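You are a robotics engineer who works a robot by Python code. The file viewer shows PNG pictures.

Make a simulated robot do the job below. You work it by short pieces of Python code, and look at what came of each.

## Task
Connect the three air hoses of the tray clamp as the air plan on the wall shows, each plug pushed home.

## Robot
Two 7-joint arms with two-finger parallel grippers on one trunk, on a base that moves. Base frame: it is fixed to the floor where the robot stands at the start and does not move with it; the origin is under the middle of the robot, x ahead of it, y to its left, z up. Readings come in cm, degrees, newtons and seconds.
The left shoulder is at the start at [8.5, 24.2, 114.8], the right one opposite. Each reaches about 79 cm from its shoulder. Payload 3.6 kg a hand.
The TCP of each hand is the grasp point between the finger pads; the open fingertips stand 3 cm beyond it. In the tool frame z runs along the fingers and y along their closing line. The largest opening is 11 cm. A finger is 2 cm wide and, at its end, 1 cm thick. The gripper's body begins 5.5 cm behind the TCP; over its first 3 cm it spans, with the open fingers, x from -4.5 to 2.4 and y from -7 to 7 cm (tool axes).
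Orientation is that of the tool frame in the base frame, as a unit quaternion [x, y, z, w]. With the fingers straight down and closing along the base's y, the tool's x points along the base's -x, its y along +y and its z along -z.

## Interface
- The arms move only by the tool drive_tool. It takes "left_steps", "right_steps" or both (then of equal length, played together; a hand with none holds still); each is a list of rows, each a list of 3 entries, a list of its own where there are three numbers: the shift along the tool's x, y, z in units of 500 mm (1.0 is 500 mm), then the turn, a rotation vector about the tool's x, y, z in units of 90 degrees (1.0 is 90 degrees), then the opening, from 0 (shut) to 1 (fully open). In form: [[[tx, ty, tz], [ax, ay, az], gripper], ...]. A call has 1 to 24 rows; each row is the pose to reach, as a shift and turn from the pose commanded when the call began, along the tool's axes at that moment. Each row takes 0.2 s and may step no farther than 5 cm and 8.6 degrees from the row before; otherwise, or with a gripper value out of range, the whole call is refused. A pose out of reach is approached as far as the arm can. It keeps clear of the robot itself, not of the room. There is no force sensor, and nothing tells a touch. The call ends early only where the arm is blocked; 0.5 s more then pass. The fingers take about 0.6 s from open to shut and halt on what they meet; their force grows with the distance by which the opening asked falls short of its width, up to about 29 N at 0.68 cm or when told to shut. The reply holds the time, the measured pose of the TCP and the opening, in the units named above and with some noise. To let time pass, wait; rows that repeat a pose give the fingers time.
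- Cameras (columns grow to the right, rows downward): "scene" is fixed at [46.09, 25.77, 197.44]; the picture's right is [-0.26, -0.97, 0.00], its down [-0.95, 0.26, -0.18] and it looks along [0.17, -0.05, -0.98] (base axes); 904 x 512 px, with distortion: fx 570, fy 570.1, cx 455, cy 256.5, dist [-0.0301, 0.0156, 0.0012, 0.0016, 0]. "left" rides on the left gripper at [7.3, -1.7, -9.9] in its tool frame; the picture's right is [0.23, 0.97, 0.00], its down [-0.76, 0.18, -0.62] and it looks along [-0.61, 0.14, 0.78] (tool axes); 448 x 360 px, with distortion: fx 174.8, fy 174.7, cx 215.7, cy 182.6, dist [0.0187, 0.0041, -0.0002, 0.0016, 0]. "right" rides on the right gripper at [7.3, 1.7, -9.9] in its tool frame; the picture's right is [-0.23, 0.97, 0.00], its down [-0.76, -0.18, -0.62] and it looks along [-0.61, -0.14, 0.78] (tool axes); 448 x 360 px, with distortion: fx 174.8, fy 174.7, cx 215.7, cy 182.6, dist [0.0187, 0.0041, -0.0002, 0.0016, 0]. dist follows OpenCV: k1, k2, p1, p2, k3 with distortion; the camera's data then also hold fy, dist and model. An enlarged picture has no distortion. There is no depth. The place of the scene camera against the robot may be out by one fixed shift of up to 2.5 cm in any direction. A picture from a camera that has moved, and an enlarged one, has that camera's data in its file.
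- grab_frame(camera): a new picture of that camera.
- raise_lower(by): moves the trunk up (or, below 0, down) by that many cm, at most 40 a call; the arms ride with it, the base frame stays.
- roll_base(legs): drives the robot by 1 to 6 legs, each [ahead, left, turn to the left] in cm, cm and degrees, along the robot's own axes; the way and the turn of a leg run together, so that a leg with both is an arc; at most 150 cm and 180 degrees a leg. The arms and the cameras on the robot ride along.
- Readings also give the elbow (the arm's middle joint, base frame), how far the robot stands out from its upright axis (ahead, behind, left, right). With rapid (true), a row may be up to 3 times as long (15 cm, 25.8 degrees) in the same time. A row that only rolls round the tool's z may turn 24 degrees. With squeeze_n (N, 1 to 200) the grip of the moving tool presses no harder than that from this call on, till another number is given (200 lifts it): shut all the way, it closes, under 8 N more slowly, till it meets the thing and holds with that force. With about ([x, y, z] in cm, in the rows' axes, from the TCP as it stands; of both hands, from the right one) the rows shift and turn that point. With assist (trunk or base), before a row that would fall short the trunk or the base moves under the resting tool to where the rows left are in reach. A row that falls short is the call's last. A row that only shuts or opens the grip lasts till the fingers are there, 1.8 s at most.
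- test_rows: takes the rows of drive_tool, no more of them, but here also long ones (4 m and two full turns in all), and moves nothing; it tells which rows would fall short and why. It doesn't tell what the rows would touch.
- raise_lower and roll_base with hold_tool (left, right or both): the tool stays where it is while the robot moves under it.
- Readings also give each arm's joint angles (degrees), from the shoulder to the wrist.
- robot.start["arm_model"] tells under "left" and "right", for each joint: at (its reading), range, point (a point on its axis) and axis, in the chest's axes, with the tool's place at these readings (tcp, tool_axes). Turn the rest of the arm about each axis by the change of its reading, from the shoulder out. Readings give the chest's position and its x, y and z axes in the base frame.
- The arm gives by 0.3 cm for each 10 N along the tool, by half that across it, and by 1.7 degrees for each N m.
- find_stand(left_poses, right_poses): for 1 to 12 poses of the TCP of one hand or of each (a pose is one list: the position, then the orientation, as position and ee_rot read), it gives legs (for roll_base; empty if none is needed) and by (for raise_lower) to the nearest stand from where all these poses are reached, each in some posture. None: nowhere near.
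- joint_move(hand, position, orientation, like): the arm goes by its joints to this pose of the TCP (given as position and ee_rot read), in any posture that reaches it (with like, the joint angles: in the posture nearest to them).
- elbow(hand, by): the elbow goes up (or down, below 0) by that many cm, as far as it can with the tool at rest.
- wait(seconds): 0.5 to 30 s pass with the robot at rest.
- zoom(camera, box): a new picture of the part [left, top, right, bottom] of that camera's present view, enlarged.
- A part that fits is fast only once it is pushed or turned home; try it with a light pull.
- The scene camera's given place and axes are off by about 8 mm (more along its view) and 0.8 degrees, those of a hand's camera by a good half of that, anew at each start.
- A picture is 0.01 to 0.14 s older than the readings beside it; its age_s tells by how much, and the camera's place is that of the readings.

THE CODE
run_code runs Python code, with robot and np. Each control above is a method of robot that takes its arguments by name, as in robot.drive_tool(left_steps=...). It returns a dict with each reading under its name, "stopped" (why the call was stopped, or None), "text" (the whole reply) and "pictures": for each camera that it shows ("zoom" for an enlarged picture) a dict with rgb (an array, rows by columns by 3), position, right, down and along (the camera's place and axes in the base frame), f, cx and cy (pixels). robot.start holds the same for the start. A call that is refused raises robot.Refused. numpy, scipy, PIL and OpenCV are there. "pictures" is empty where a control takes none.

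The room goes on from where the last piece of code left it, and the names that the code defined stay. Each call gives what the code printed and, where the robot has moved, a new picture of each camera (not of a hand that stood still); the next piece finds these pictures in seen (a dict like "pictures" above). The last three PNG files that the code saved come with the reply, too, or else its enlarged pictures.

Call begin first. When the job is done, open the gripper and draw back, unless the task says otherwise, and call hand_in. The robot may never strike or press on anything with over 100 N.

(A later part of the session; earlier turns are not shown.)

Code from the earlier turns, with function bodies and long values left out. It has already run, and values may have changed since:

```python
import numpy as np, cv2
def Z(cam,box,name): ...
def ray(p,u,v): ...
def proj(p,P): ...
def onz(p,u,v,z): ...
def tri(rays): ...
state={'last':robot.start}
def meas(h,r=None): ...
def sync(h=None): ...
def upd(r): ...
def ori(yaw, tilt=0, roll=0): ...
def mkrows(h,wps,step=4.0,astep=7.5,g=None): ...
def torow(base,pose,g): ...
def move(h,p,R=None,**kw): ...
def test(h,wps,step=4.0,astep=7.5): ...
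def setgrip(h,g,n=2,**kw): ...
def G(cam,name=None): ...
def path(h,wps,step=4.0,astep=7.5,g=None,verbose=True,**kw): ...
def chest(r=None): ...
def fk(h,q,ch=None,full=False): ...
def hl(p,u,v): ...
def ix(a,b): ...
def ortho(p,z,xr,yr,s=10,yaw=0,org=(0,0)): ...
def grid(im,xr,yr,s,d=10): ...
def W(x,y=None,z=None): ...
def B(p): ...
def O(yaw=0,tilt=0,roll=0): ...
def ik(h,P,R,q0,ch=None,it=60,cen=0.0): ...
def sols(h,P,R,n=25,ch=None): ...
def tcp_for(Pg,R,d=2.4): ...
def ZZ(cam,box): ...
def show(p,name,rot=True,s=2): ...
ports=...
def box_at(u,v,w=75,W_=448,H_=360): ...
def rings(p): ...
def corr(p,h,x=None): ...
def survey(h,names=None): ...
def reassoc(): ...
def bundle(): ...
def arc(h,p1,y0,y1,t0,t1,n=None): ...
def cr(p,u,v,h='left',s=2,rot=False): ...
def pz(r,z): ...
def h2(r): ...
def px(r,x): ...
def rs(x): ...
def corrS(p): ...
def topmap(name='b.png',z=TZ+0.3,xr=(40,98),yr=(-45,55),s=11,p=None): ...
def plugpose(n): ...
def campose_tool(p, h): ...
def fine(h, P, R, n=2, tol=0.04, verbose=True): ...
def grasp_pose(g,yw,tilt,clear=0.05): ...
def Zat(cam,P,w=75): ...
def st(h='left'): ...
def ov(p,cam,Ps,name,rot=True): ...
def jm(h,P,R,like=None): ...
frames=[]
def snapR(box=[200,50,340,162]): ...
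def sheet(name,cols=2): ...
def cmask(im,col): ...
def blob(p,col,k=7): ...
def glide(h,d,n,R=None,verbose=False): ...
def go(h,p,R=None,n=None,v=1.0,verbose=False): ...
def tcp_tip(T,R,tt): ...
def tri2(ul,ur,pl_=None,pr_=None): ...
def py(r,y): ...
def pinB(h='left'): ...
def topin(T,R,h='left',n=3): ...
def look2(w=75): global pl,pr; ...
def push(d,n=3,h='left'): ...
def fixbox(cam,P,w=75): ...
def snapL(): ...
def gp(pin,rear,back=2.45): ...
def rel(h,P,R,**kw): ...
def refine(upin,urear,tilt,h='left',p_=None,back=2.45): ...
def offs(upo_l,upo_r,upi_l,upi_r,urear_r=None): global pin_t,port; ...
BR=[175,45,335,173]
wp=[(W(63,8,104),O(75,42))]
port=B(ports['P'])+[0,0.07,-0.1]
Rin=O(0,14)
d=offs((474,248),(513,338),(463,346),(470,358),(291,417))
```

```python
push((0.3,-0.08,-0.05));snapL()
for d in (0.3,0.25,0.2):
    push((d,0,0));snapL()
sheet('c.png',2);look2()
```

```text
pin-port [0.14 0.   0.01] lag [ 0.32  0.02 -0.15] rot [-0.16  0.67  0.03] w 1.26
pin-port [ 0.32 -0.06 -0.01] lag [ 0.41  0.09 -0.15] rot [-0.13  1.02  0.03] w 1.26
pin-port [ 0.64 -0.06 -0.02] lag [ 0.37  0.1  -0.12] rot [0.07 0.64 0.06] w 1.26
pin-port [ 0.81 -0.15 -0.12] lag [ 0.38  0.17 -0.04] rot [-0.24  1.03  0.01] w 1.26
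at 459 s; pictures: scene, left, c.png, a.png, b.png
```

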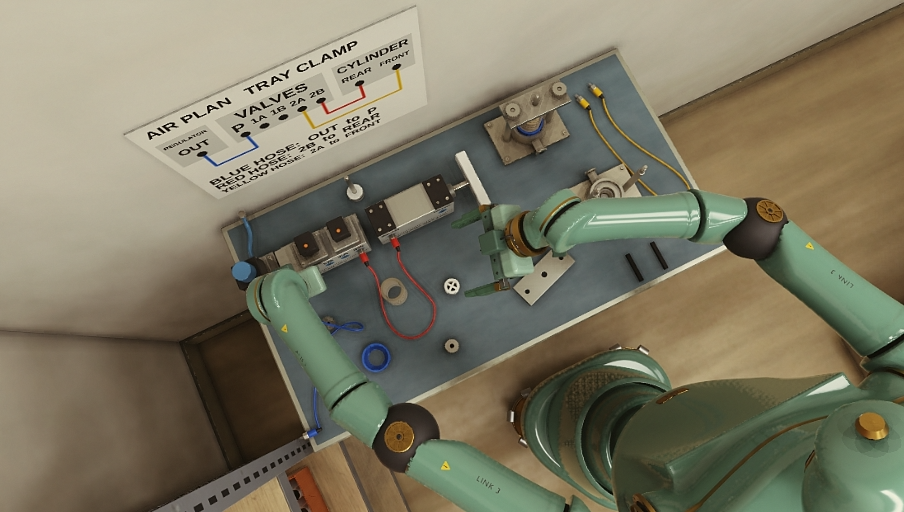

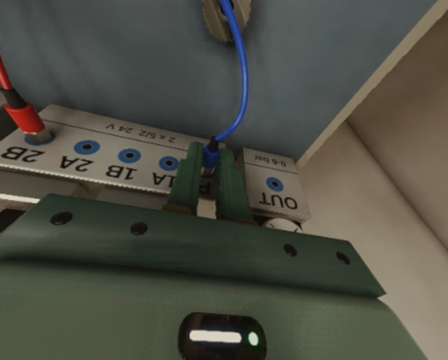

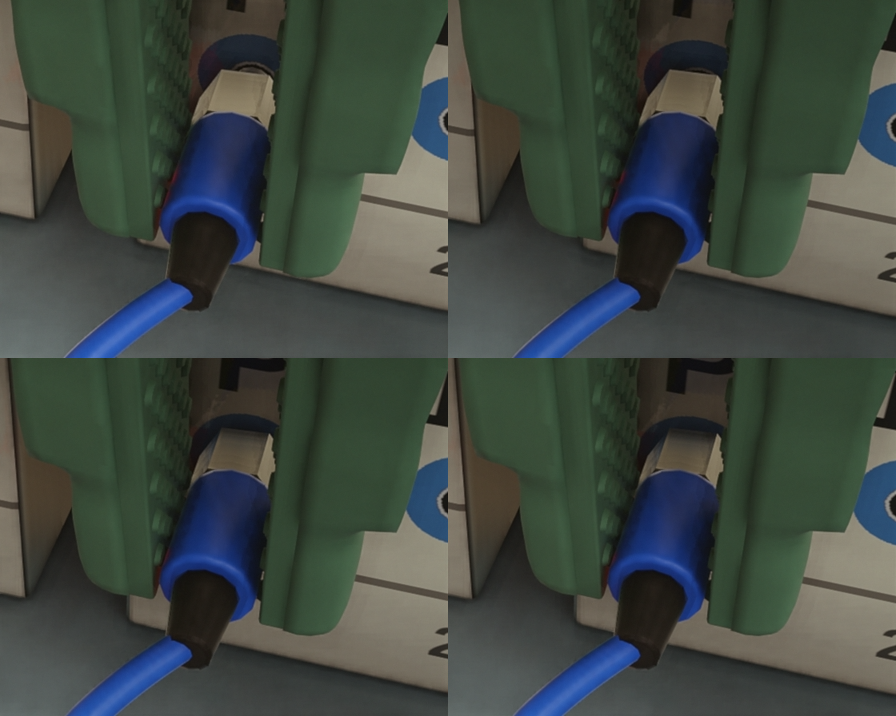

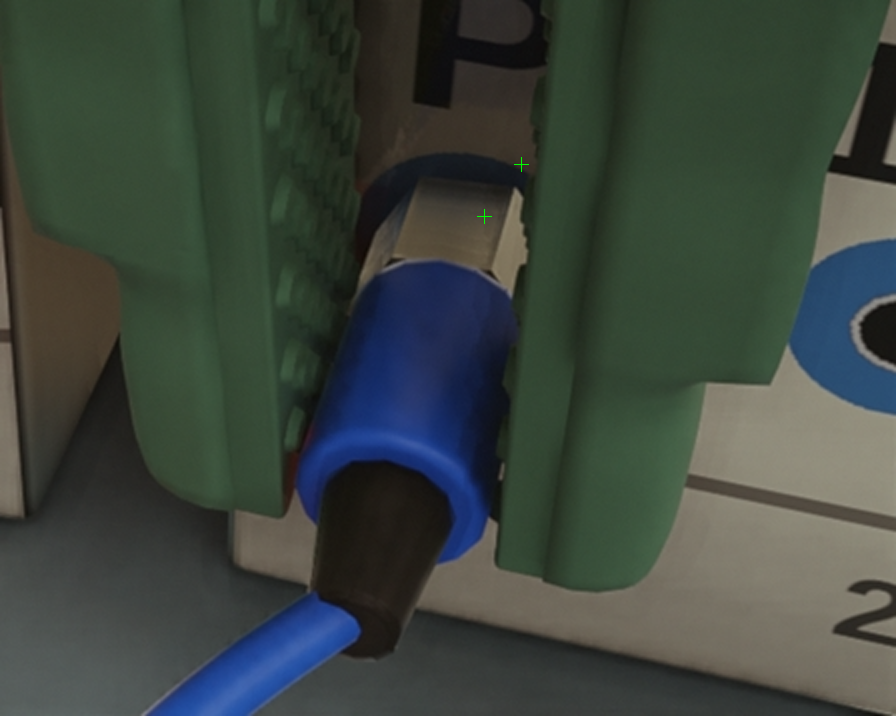

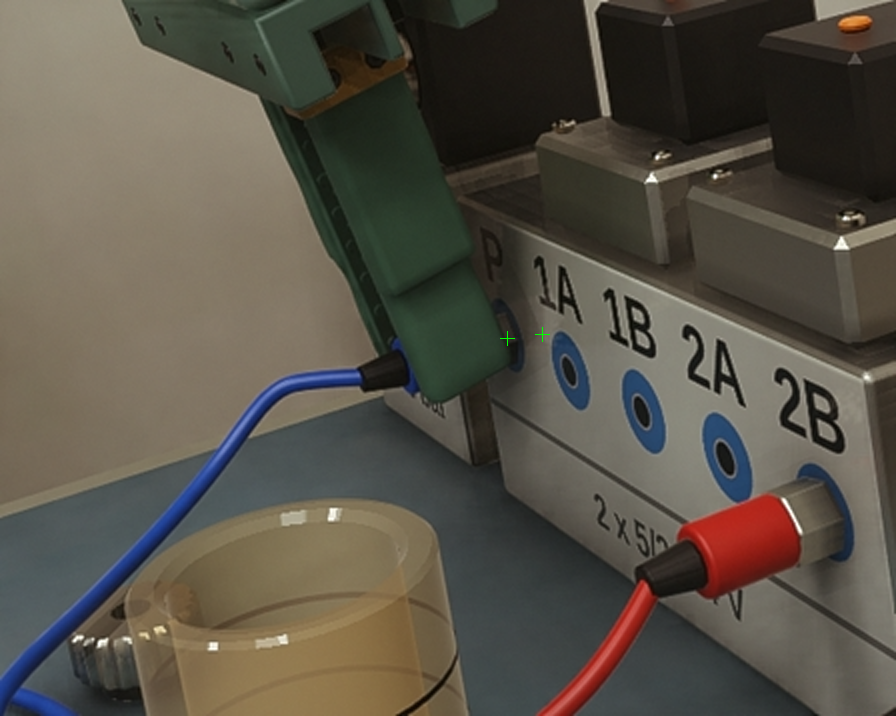

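```python
push((0.22,0,0));snapL();push((-0.55,-0.05,0));push((-0.35,0,0));snapL();push((0.25,0,0))
setgrip('left',0.26,n=3)
glide('left',(-1.8,0,6),6);go('left',(66,30,106),O(0,15),v=2.5);st()
pr=Zat('right',W(port+[-1.5,0,0]));show(pr,'a.png')
p=Zat('scene',W(58,40,86.5),230);show(p,'b.png',False,1)
p=Zat('right',W(50,45,86.5),110);show(p,'c.png')
frames.clear()
```

```text
pin-port [ 0.81 -0.15 -0.11] lag [ 0.59  0.18 -0.05] rot [-0.11  1.13  0.03] w 1.26
pin-port [ 0.82 -0.14 -0.11] lag [ 0.07  0.14 -0.02] rot [0.03 0.53 0.29] w 1.26
pin-port [ 0.82 -0.15 -0.09] lag [-0.25  0.16  0.  ] rot [ 0.06 -0.17  0.41] w 1.26
pin-port [ 0.8  -0.16 -0.11] lag [-0.01  0.16 -0.01] rot [0.01 0.31 0.28] w 1.26
left width 2.85 None
left B [ 65.96  29.96 106.17] elbow B [ 33.23  37.33 123.37] J [100.6, 65.4, -91.7, 86.6, 113.8, -93.3, 49.8] left extent 43.9
at 467 s; pictures: scene, left, a.png, b.png, c.png
```

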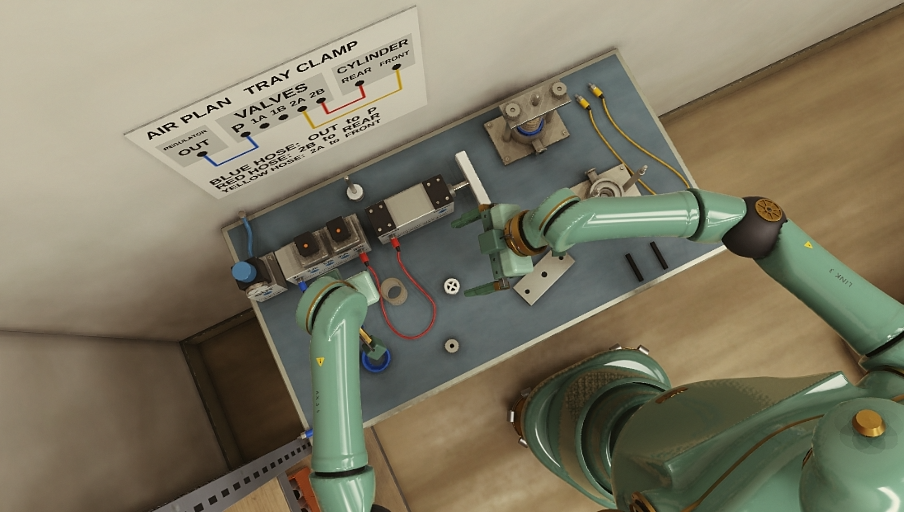

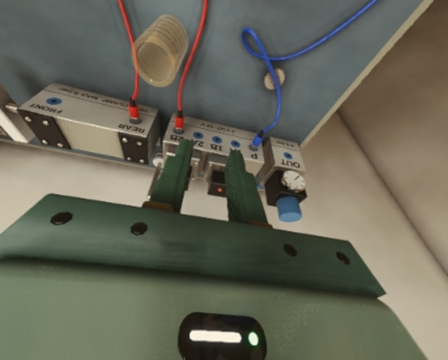

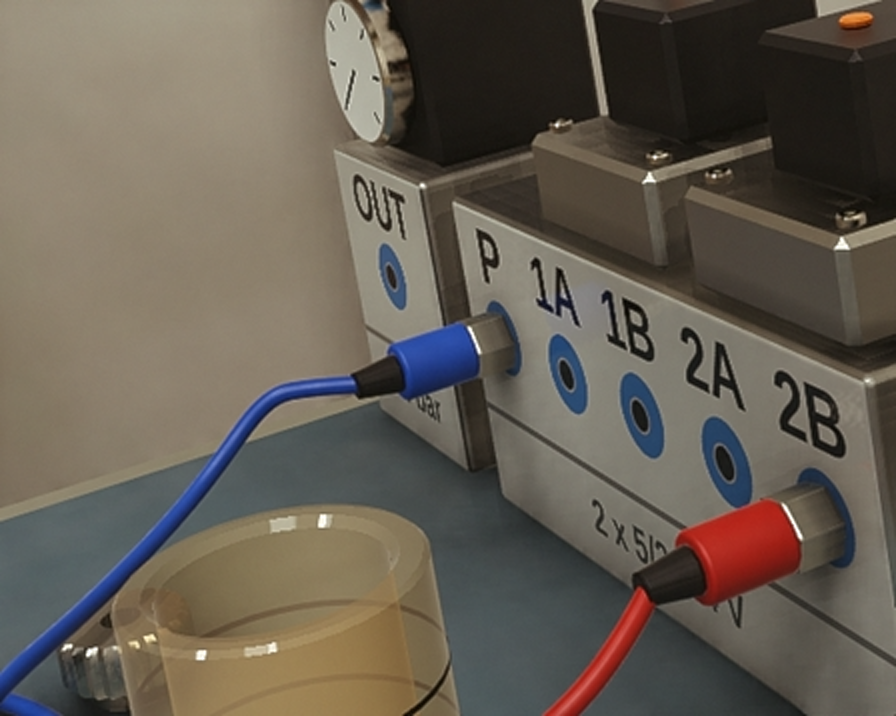

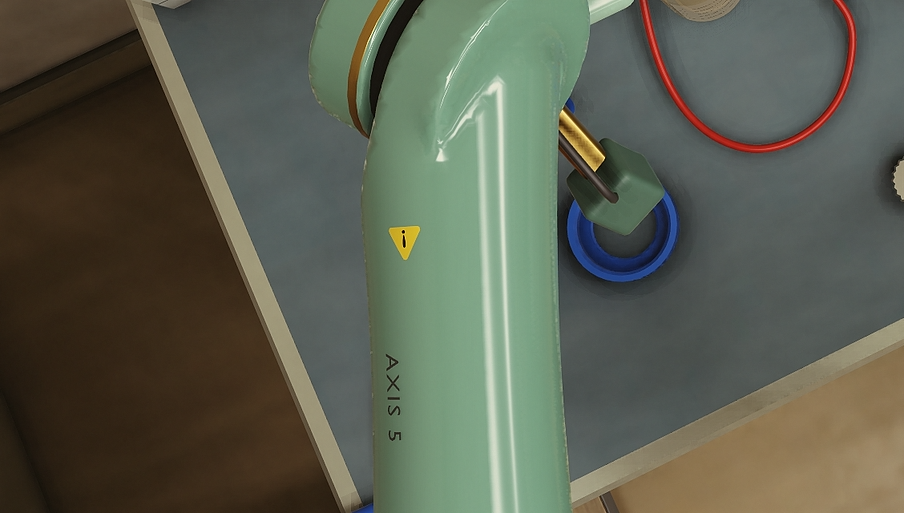

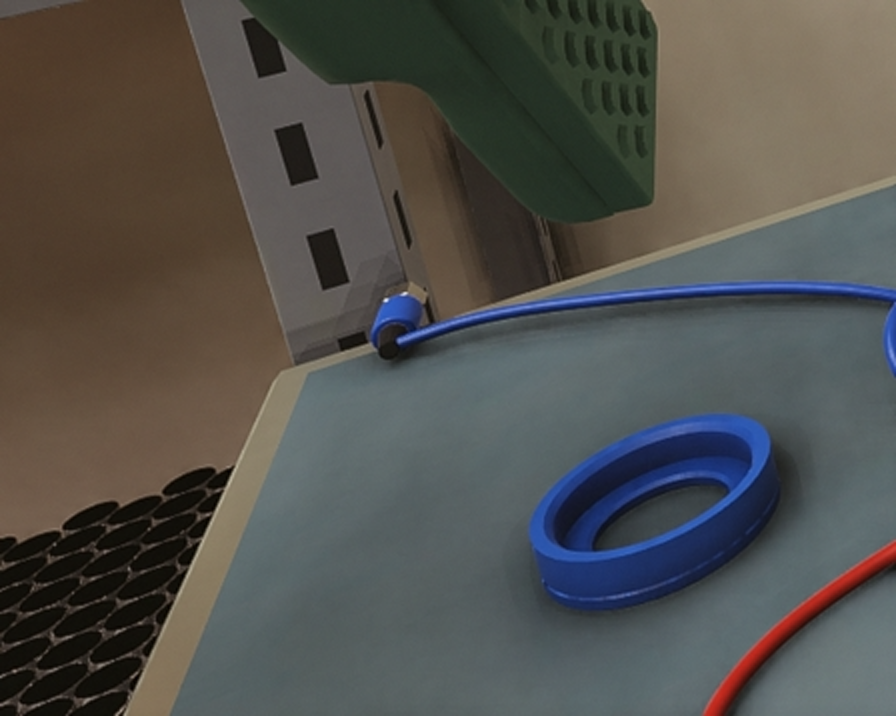

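```python
wp=arc('left',(50,38,100),0,88,15,20)
print(test('left',wp));path('left',wp,step=3);st()
upd(robot.wait(seconds=0.5))
pl=Zat('left',W(47.5,49,86.6),75);show(pl,'a.png')
pr=Zat('right',W(47.5,49,86.6),75);show(pr,'b.png')
```

```text
every row is in reach
left at [ 42.03  46.53 100.08] err [-0.05 -0.09  0.08] rot err [ 0.27 -0.06  0.18] w 2.85 J [97.3, 85.1, -100.0, 111.0, 103.8, -109.7, 151.2]
left B [ 49.94  37.92 100.08] elbow B [ 22.77  41.21 122.39] J [97.3, 85.1, -100.0, 111.0, 103.8, -109.7, 151.2] left extent 47.8
at 470 s; pictures: scene, left, a.png, b.png
```

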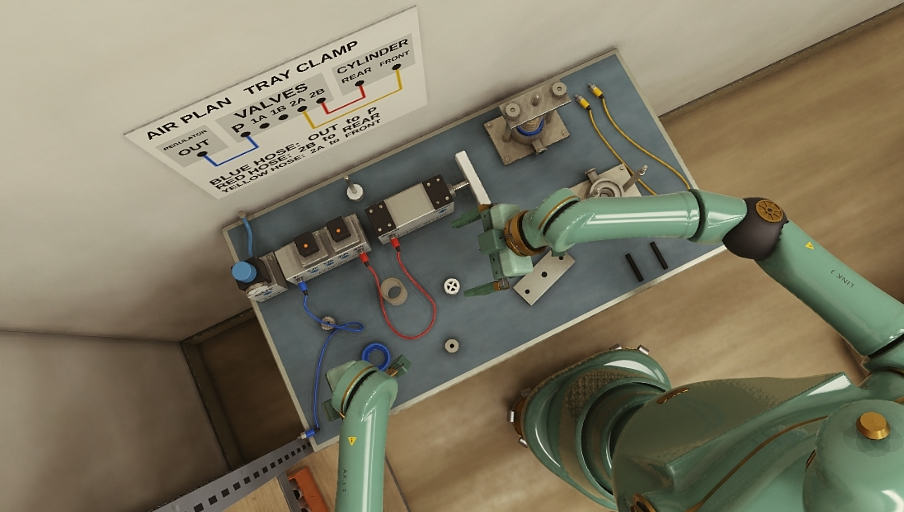

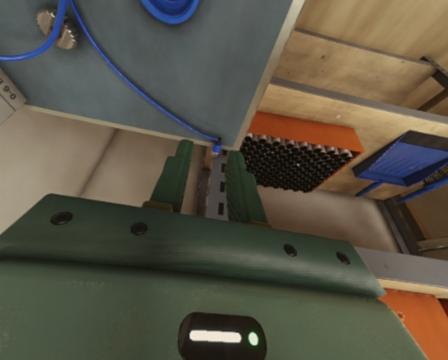

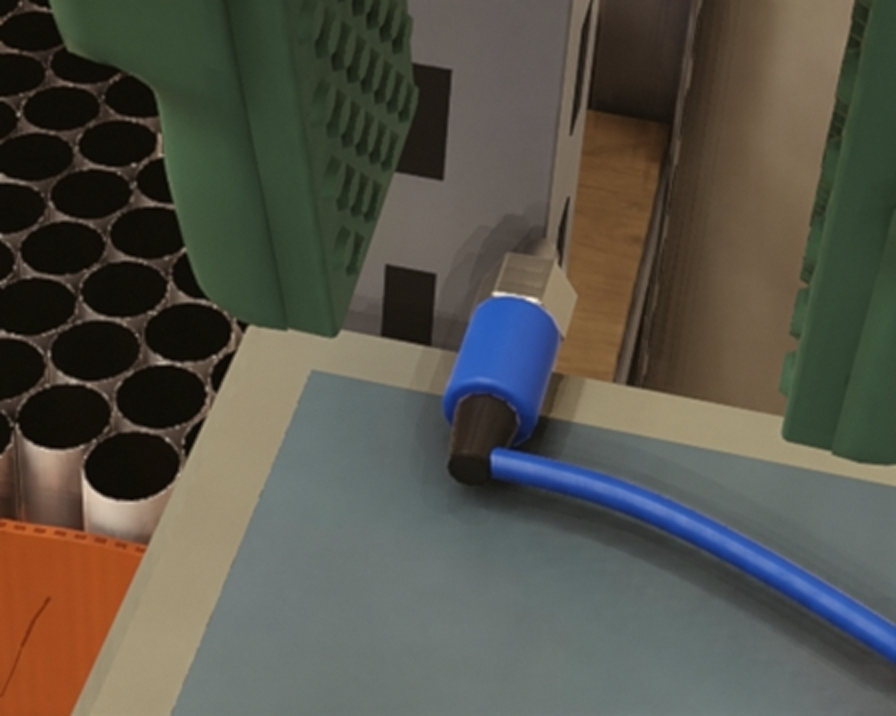

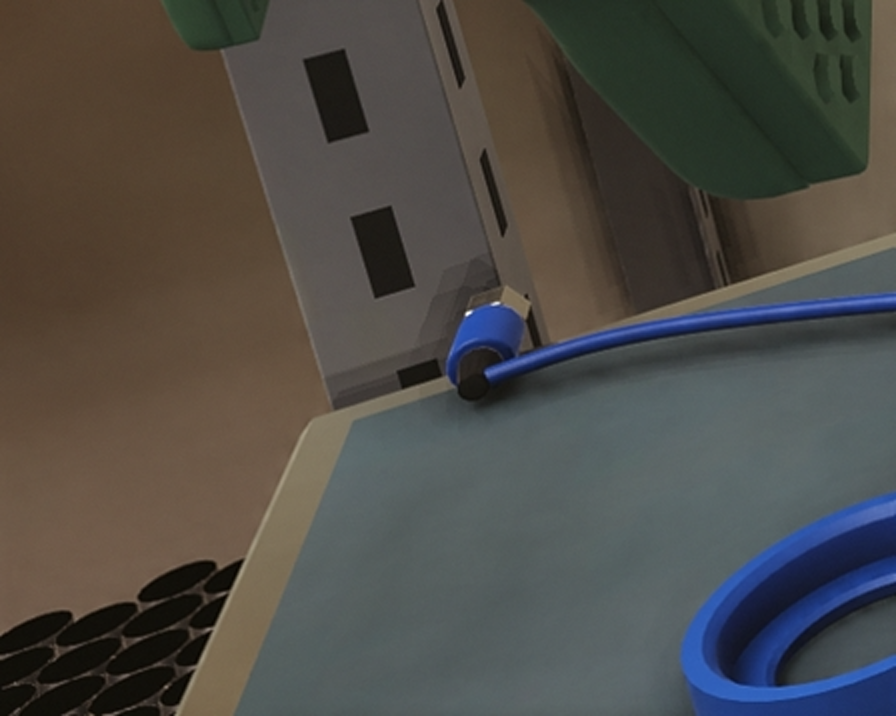

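```python
ps=Zat('scene',W(48,49,86.6),150);show(ps,'a.png',False,1)
print('rear',tri2((470,466),(472,386)),B(pz(cr(pl,470,466,rot=True),86.6)))
print('pin',B(pz(cr(pl,540,255,rot=True),86.6)))
print('slot corner',tri2((436,272),(392,207)),tri2((451,68),(345,49)))
print('corner edge',py(cr(pl,557,120,rot=True),51.6),'bench corner',B(pz(cr(pl,246,326,rot=True),86)))
for yy in (43,46): pass
R=O(88,20);q,e,m,el=ik('left',W(48,48.5,89.2),R,state['last']['left_joint angles']);print(q,el)
```

```text
rear (array([48.26, 47.34, 86.41]), array([0.01, 0.01])) [48.28 47.16 86.6 ]
pin [48.39 51.53 86.6 ]
slot corner (array([48.07, 45.45, 91.29]), array([0.13, 0.13])) (array([48.3 , 44.22, 94.98]), array([0.15, 0.15]))
corner edge [48.41 51.6  89.04] bench corner [44.52 49.51 86.  ]
[  85.5    85.37 -108.11   89.95   87.83  -75.45  124.68] [ 22.44  41.34 121.04]
at 470 s; pictures: a.png
```

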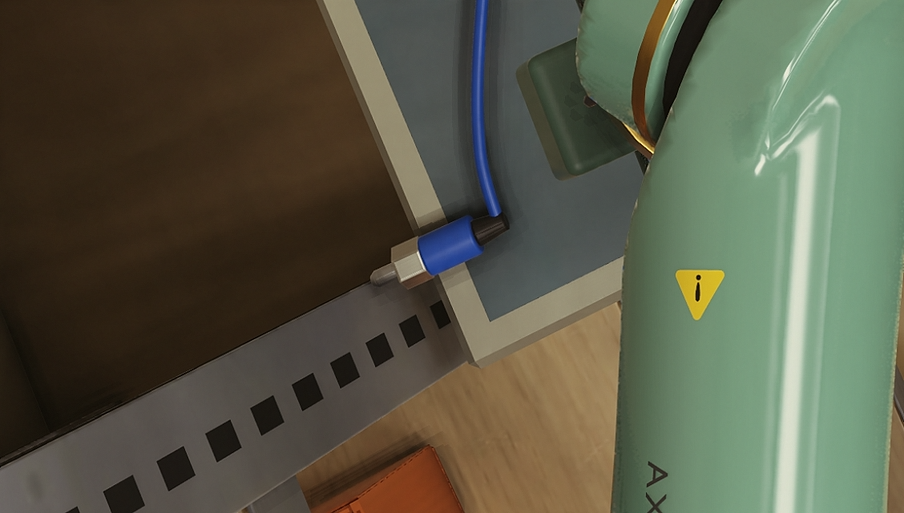

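```python
g,yw=gp(np.array([48.39,51.5,86.6]),np.array([48.27,47.25,86.6]));print(g,yw)
Pg,Rg,dg=grasp_pose(g,yw,18);print(B(Pg),dg)
zax=Rg.apply([0,0,1])
print(test('left',[(Pg-7*zax,Rg),(Pg,Rg)]))
rel('left',Pg-7*zax,Rg,step=1.5);st();rel('left',Pg-2.2*zax,Rg,step=0.8);upd(robot.wait(seconds=0.5));st()
pl=Zat('left',W(g));show(pl,'a.png')
ps=Zat('scene',W(48,49,95),200);show(ps,'b.png',False,1)
```

```text
[48.32 49.05 86.6 ] 88.3826665189928
[48.3  48.2  89.21] 2.746615472901858
every row is in reach
left B [48.33 46.13 95.93] elbow B [ 20.21  41.49 122.13] J [91.4, 89.8, -101.1, 98.3, 96.9, -92.2, 129.4] left extent 48.9
left B [48.22 47.4  91.26] elbow B [ 21.71  41.63 121.42] J [85.9, 87.0, -104.0, 92.4, 92.0, -80.6, 125.2] left extent 50.3
at 474 s; pictures: scene, left, a.png, b.png
```

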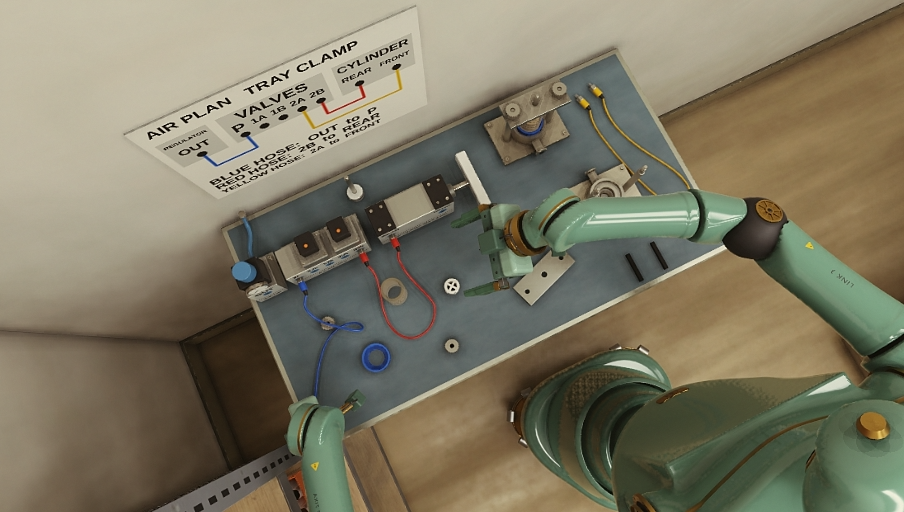

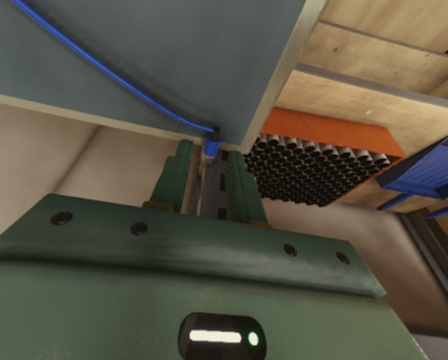

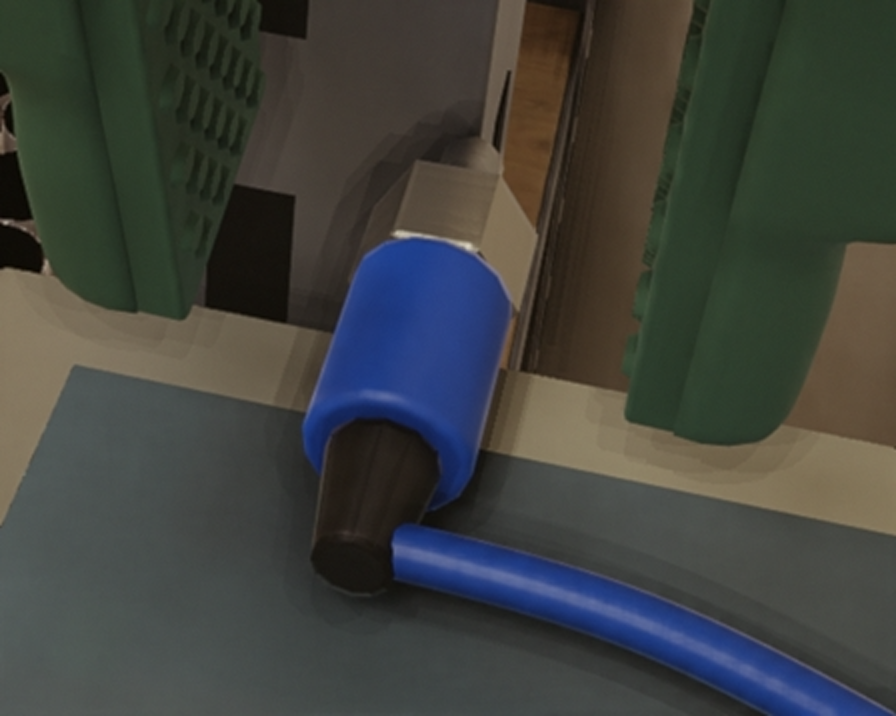

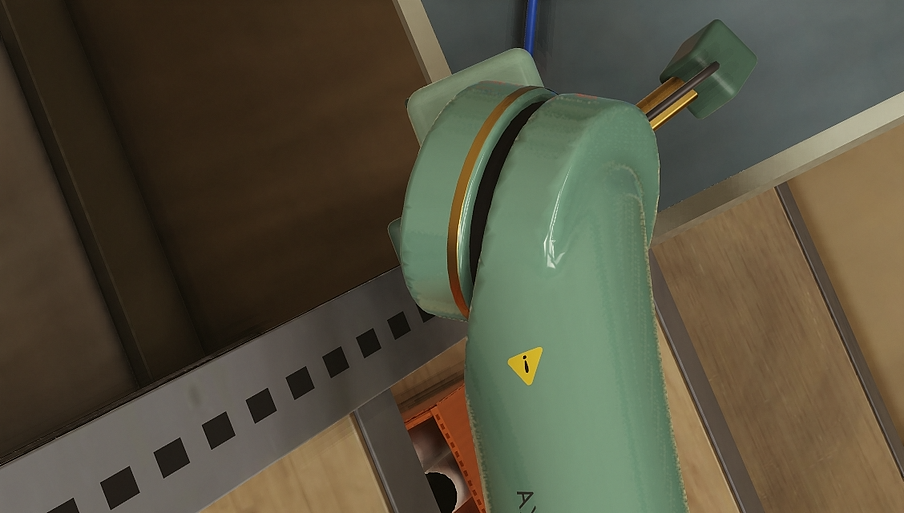

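```python
g,Pg,Rg,dg,pin_t=refine((468,170),(353,562),18,back=2.55);print(B(Pg),pin_t)
rel('left',Pg-0.8*zax,Rg,step=0.5);rel('left',Pg+[0,0,-0.05],Rg,step=0.4);st()
snapL()
setgrip('left',0.16,n=2);setgrip('left',0.0,n=4);st();snapL()
glide('left',(0,-1.5,2),6);snapL()
glide('left',(3,-5,5),10);snapL();st()
sheet('a.png')
```

```text
plug [48.09 51.26 86.6 ] [48.   46.97 86.6 ] 4.3005176493159105 88.74502393188592
[48.02 47.87 89.21] [-2.43 -0.    3.53]
left B [48.04 47.81 89.2 ] elbow B [ 22.27  41.57 120.76] J [83.4, 85.8, -105.3, 90.9, 89.5, -76.1, 125.4] left extent 50.4
left width 1.8 None
left width 1.16 None
left B [48.06 47.82 89.19] elbow B [ 22.55  41.38 120.81] J [83.4, 85.7, -105.3, 90.7, 89.8, -76.4, 125.3] left extent 50.5
left B [50.97 41.33 96.06] elbow B [ 23.53  41.24 121.9 ] J [89.4, 84.0, -98.2, 101.4, 98.3, -97.6, 140.5] left extent 47.3
at 482 s; pictures: scene, left, a.png
```

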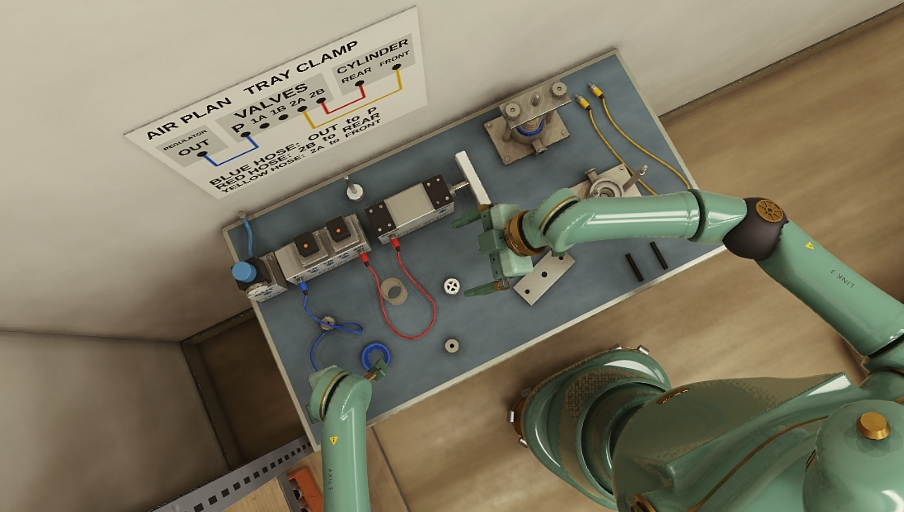

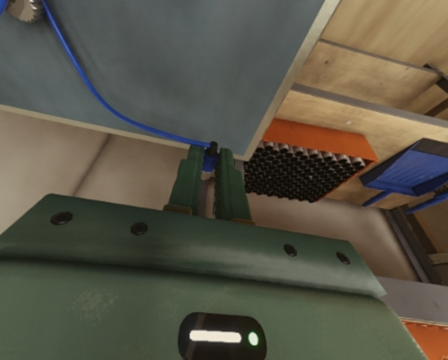

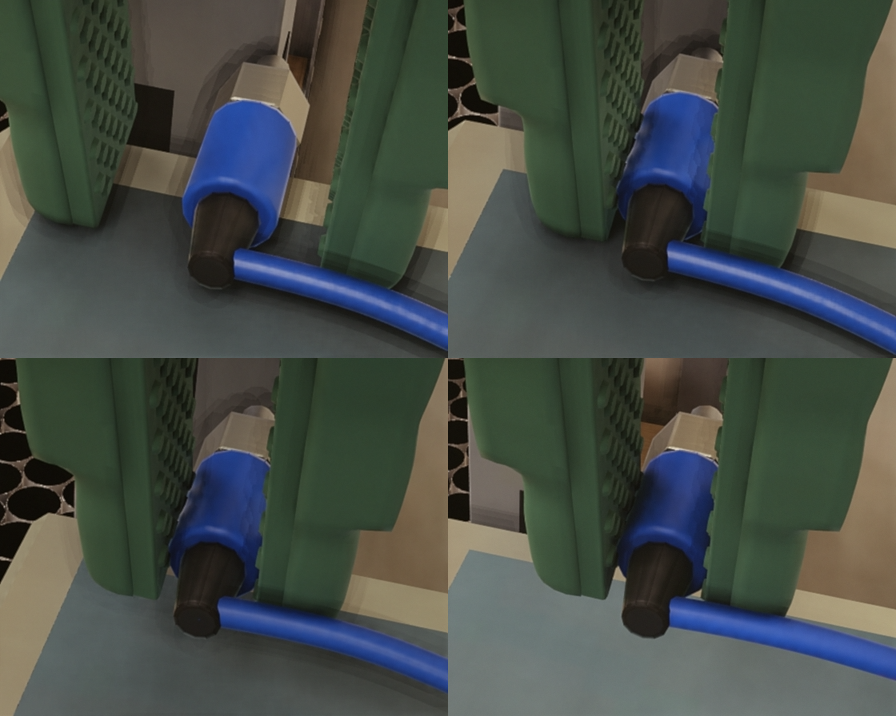

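```python
BR=[180,75,330,195]
go('left',(54,40,106),O(55,20),v=1.2);snapR(BR)
go('left',(55,40,114),O(25,22),v=1.0);snapR(BR)
go('left',(55,41,120),O(10,25),v=0.8);snapR(BR);st()
sheet('a.png',3)
```

```text
left B [ 55.02  40.8  120.16] elbow B [ 21.33  41.51 124.48] J [105.8, 87.6, -72.6, 97.7, 122.8, -113.9, 56.8] left extent 48.4
at 489 s; pictures: scene, left, a.png
```

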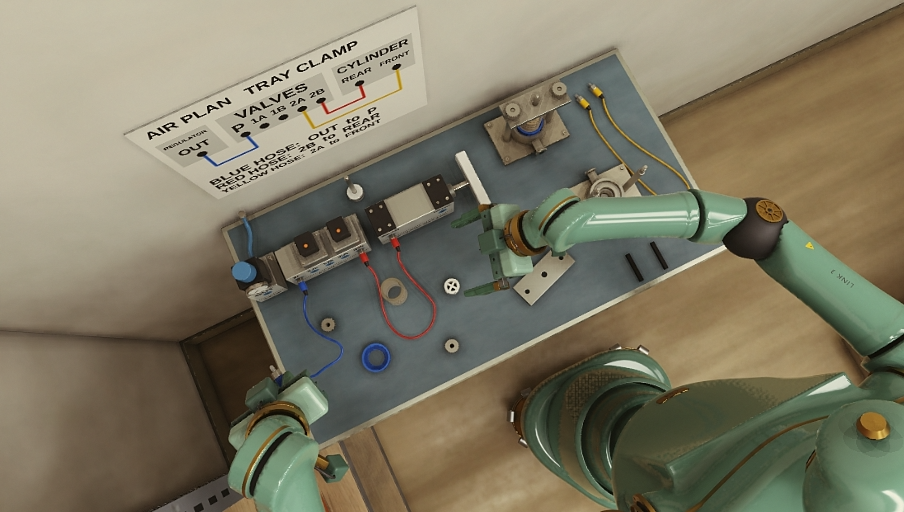

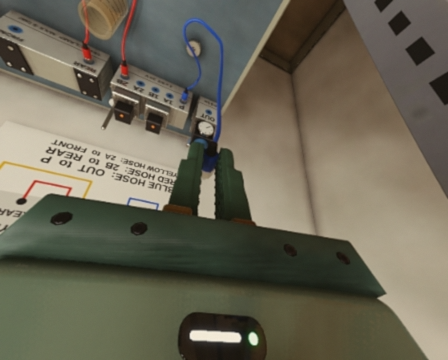

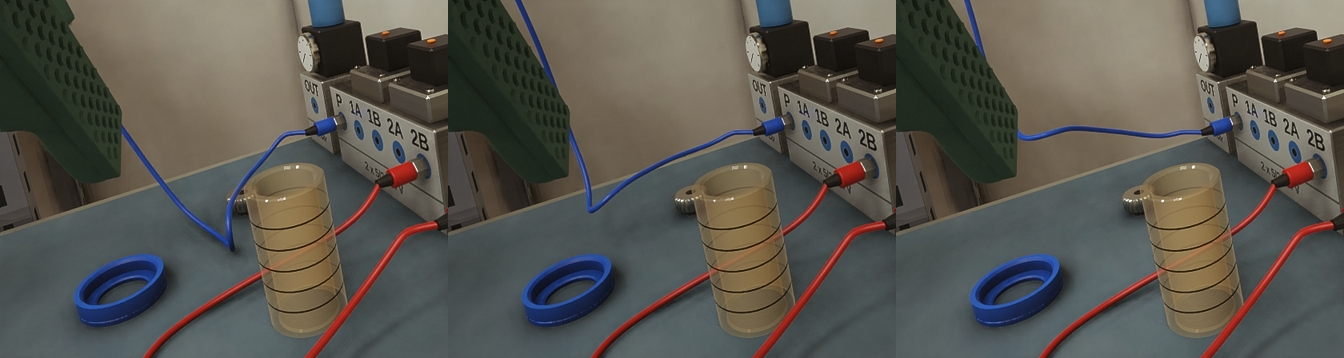

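```python
go('left',(55,42,108),O(5,20),v=1.2);snapR(BR)
go('left',(59,44,99),O(0,18),v=1.2);snapR(BR)
go('left',(66,44.5,95),O(0,18),v=1.0);snapR(BR);st()
sheet('c.png',3)
port=B(ports['OUT'])+[0.03,0.07,-0.12];Rin=O(0,18)
topin(port+[-2.0,0,0],Rin,n=1);upd(robot.wait(seconds=0.5));st();look2()
```

```text
left B [65.98 44.28 95.1 ] elbow B [ 32.54  37.55 119.36] J [81.8, 65.3, -87.5, 57.6, 112.8, -70.3, 10.5] left extent 50.2
fine err B [-0.08  0.03  0.04] [-0.16 -0.05 -0.15]
pin-port [-2.08  0.02  0.04]
left B [69.96 45.14 93.01] elbow B [ 38.87  32.36 116.97] J [80.0, 49.9, -83.4, 29.7, 117.3, -72.2, -3.4] left extent 51.0
at 500 s; pictures: scene, left, c.png, a.png, b.png
```

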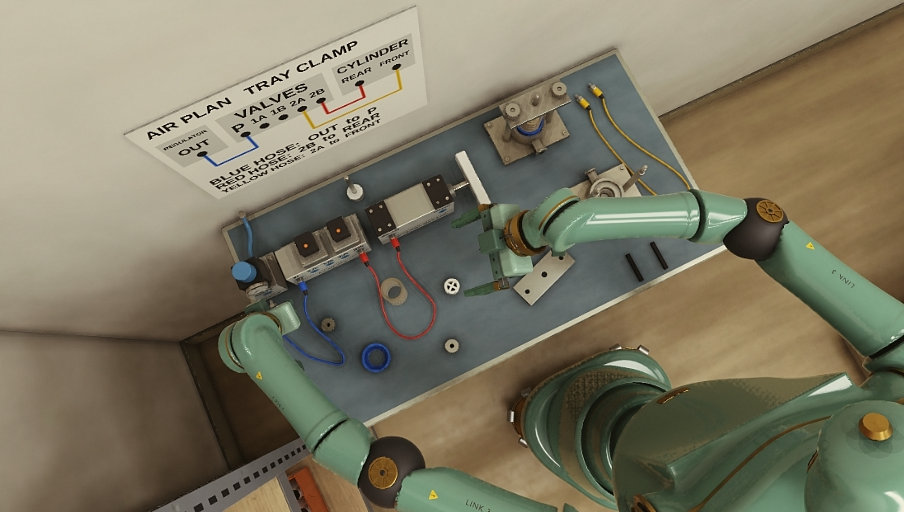

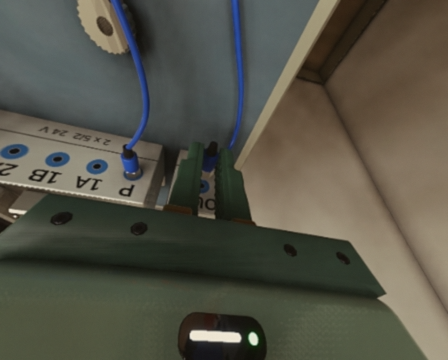

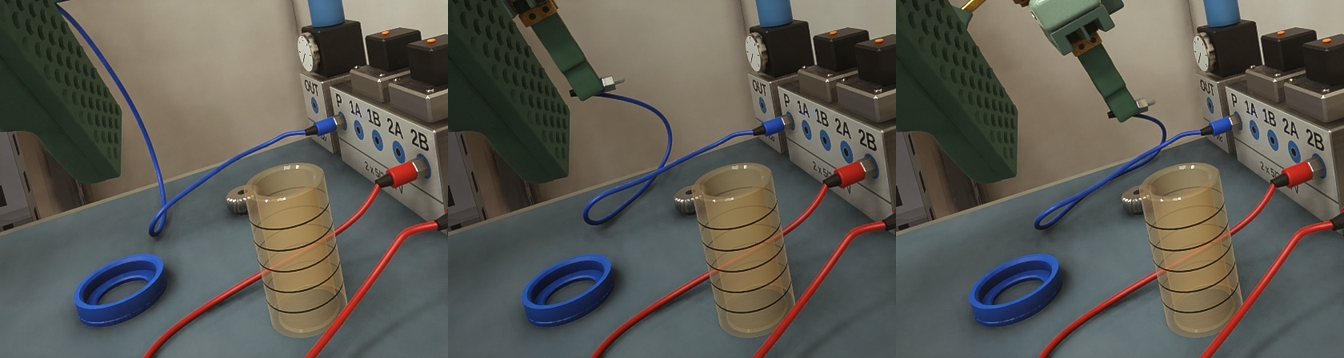

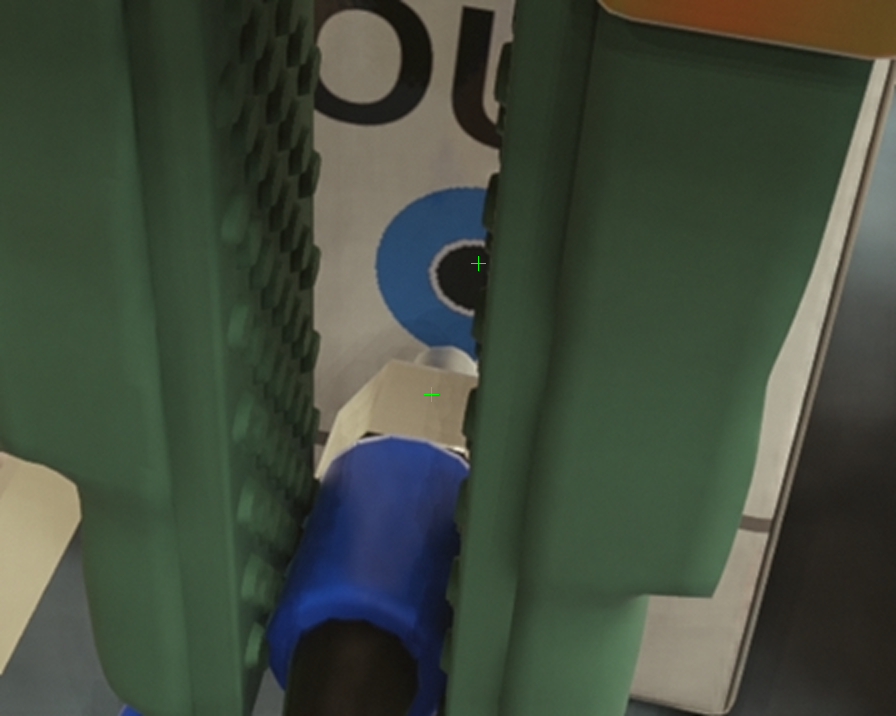

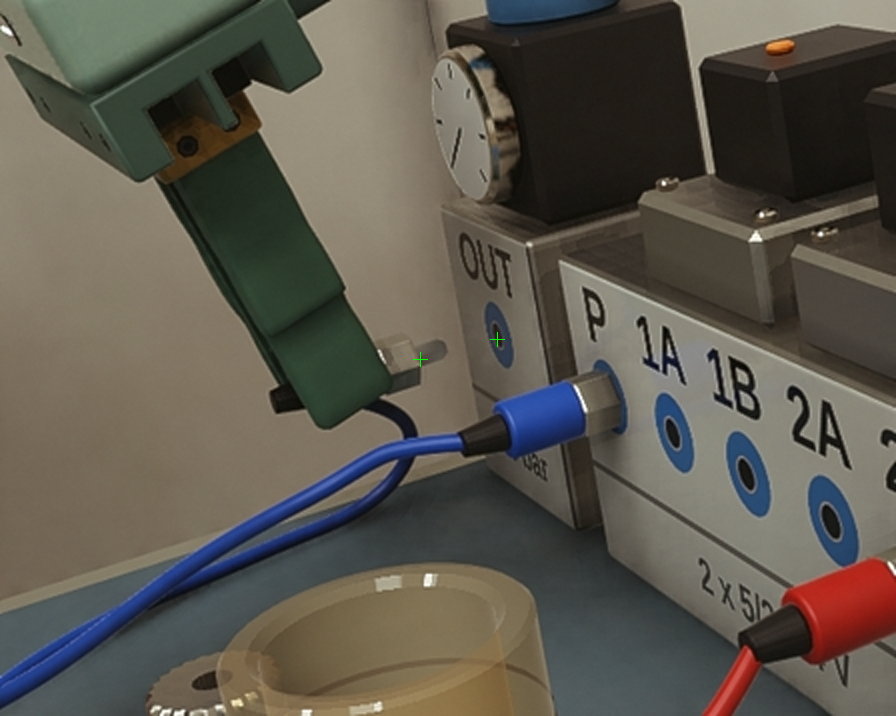

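```python
d=offs((477,277),(499,334),(447,380),(436,351),(275,400))
glide('left',(-1.5,0,0),3)
r=upd(robot.roll_base(legs=[[5,0,0]],hold_tool='both'));print(r['stopped'],r['robot x, y, heading'],r['chest position']);sync();st();st('right')
print(r['text'])
```

```text
port [75.44 45.07 90.34] pin [73.73 45.05 90.42] diff [-1.72 -0.03  0.07] [0.12 0.12] [0.1 0.1]
pin_t [-2.78 -0.07  3.63]
slope up 0.5093713942842603 4.216512178205455
None [18.67, -10.58, 10.5] [22.52, -9.63, 123.06]
left B [68.56 45.2  92.91] elbow B [ 35.35  38.52 118.91] J [80.1, 69.3, -90.1, 62.0, 113.0, -65.6, 9.0] left extent 50.6
right B [ 63.14   7.94 104.04] elbow B [ 52.19 -31.87 115.17] J [81.1, -5.4, -79.9, 77.5, 86.1, -65.2, 24.1] left extent 50.6
t: 502.3
left_position: [58.98, 57.14, 92.91]
left_ee_rot: [-0.091, 0.983, 0.013, 0.156]
left_grip_width: 1.16
left_joint angles: [80.1, 69.3, -90.1, 62.0, 113.0, -65.6, 9.0]
left_elbow: [27.58, 44.41, 118.91]
right_position: [60.57, 19.53, 104.04]
right_ee_rot: [-0.634, 0.685, 0.245, 0.262]
right_grip_width: 11.01
right_joint angles: [81.1, -5.4, -79.9, 77.5, 86.1, -65.2, 24.1]
right_elbow: [57.2, -21.63, 115.17]
trunk travel left (down, up): [-34.4, 41.9]
robot x, y, heading: [18.67, -10.58, 10.5]
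stands out: [54.6, 31.7, 64.5, 30.0]
chest position: [22.52, -9.63, 123.06]
chest axes: [[0.9769, 0.1824, -0.1115], [-0.1836, 0.983, -0.0003], [0.1095, 0.0208, 0.9938]]
at 502 s; pictures: scene, left
```

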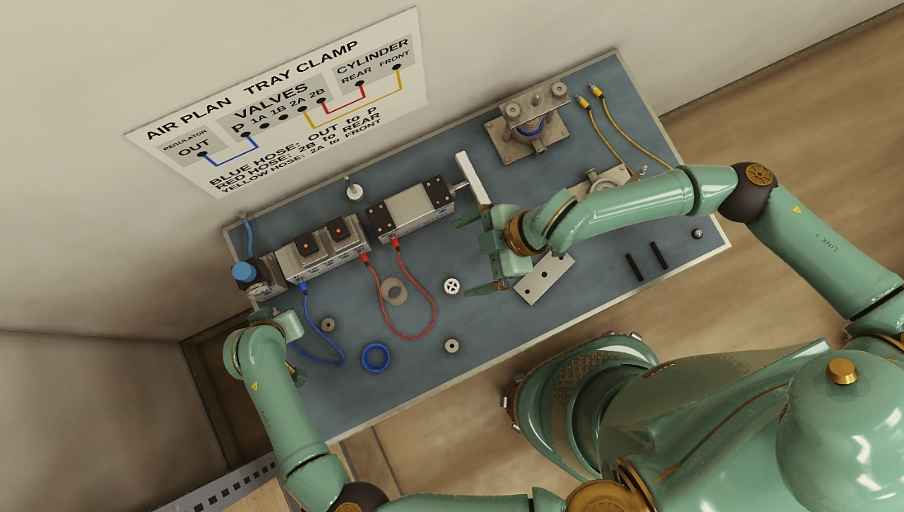

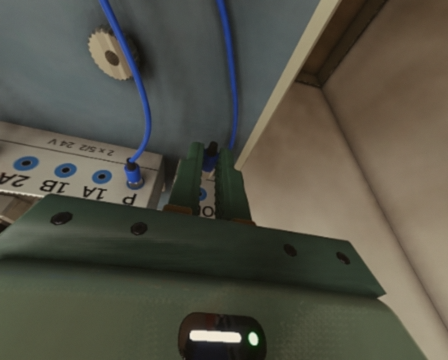

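```python
Rin=O(0,17.5)
topin(port+[-1.0,0,0],Rin,n=1);upd(robot.wait(seconds=0.5));st();look2()
```

```text
fine err B [ 0.26 -0.12  0.02] [ 0.1   0.17 -0.11]
pin-port [-0.75 -0.12  0.01]
left B [70.96 45.03 92.99] elbow B [ 38.67  36.92 118.5 ] J [80.5, 63.2, -88.9, 52.8, 114.7, -68.3, 6.4] left extent 50.6
at 506 s; pictures: scene, left, a.png, b.png
```

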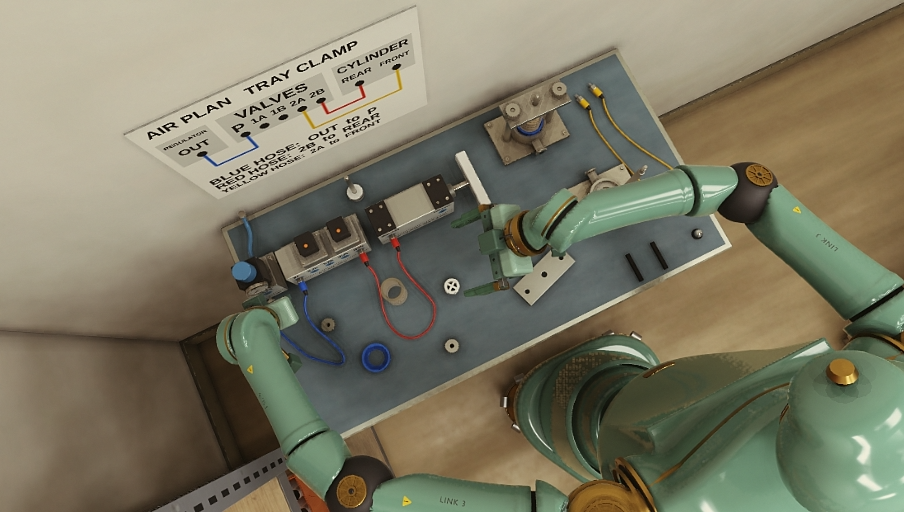

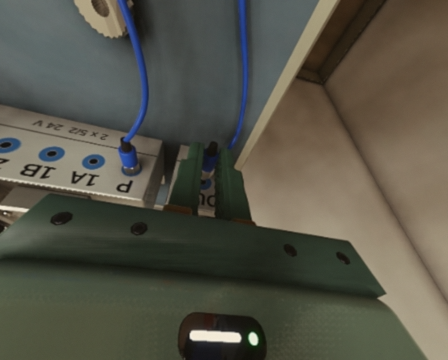

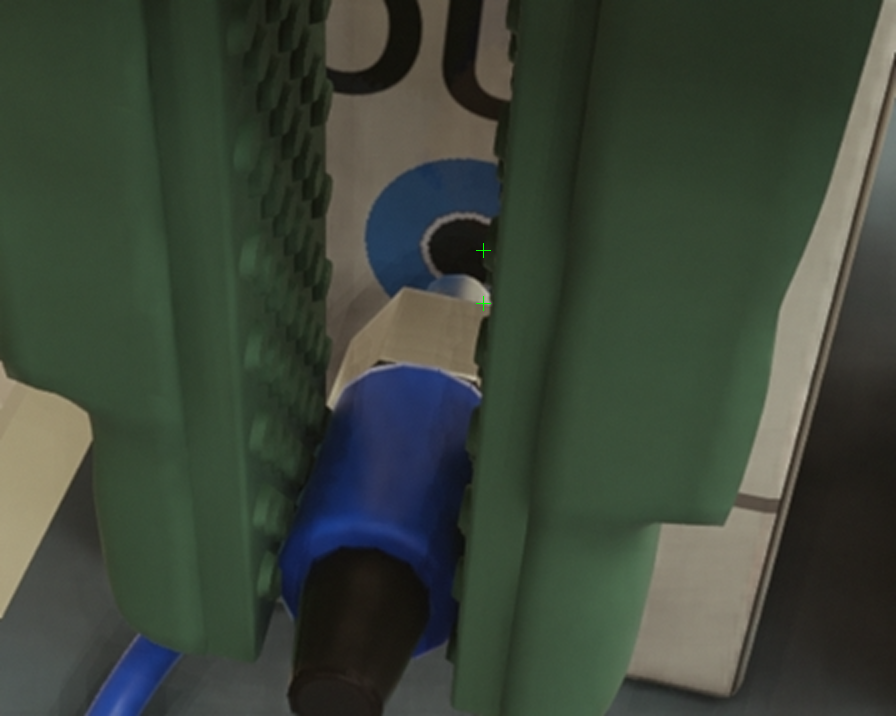

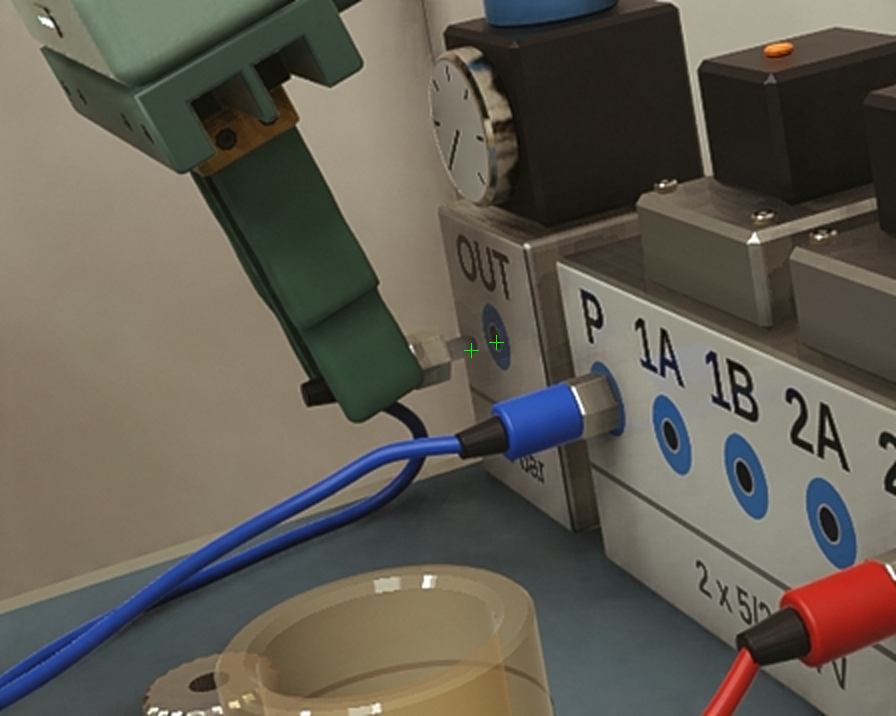

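```python
d=offs((469,249),(496,337),(460,309),(468,347),(305,394))
push((-d[0]-0.42,-d[1],-d[2]));snapL()
push((0.3,0,0));snapL()
push((0.3,0,0));snapL();sheet('c.png',3)
```

```text
port [75.48 45.2  90.38] pin [74.67 45.13 90.35] diff [-0.81 -0.07 -0.02] [0.06 0.06] [0.06 0.06]
pin_t [-2.75  0.1   3.62]
slope up -0.3819246811214466 4.31141822527198
pin-port [-0.32 -0.03 -0.01] lag [-0.13  0.27 -0.07] rot [ 0.25  0.31 -0.23] w 1.16
pin-port [-0.1  -0.08 -0.01] lag [-0.06  0.31 -0.08] rot [ 0.15  0.45 -0.25] w 1.16
pin-port [ 0.05  0.01 -0.09] lag [ 0.09  0.21 -0.01] rot [ 0.07  0.57 -0.38] w 1.16
at 508 s; pictures: scene, left, c.png
```

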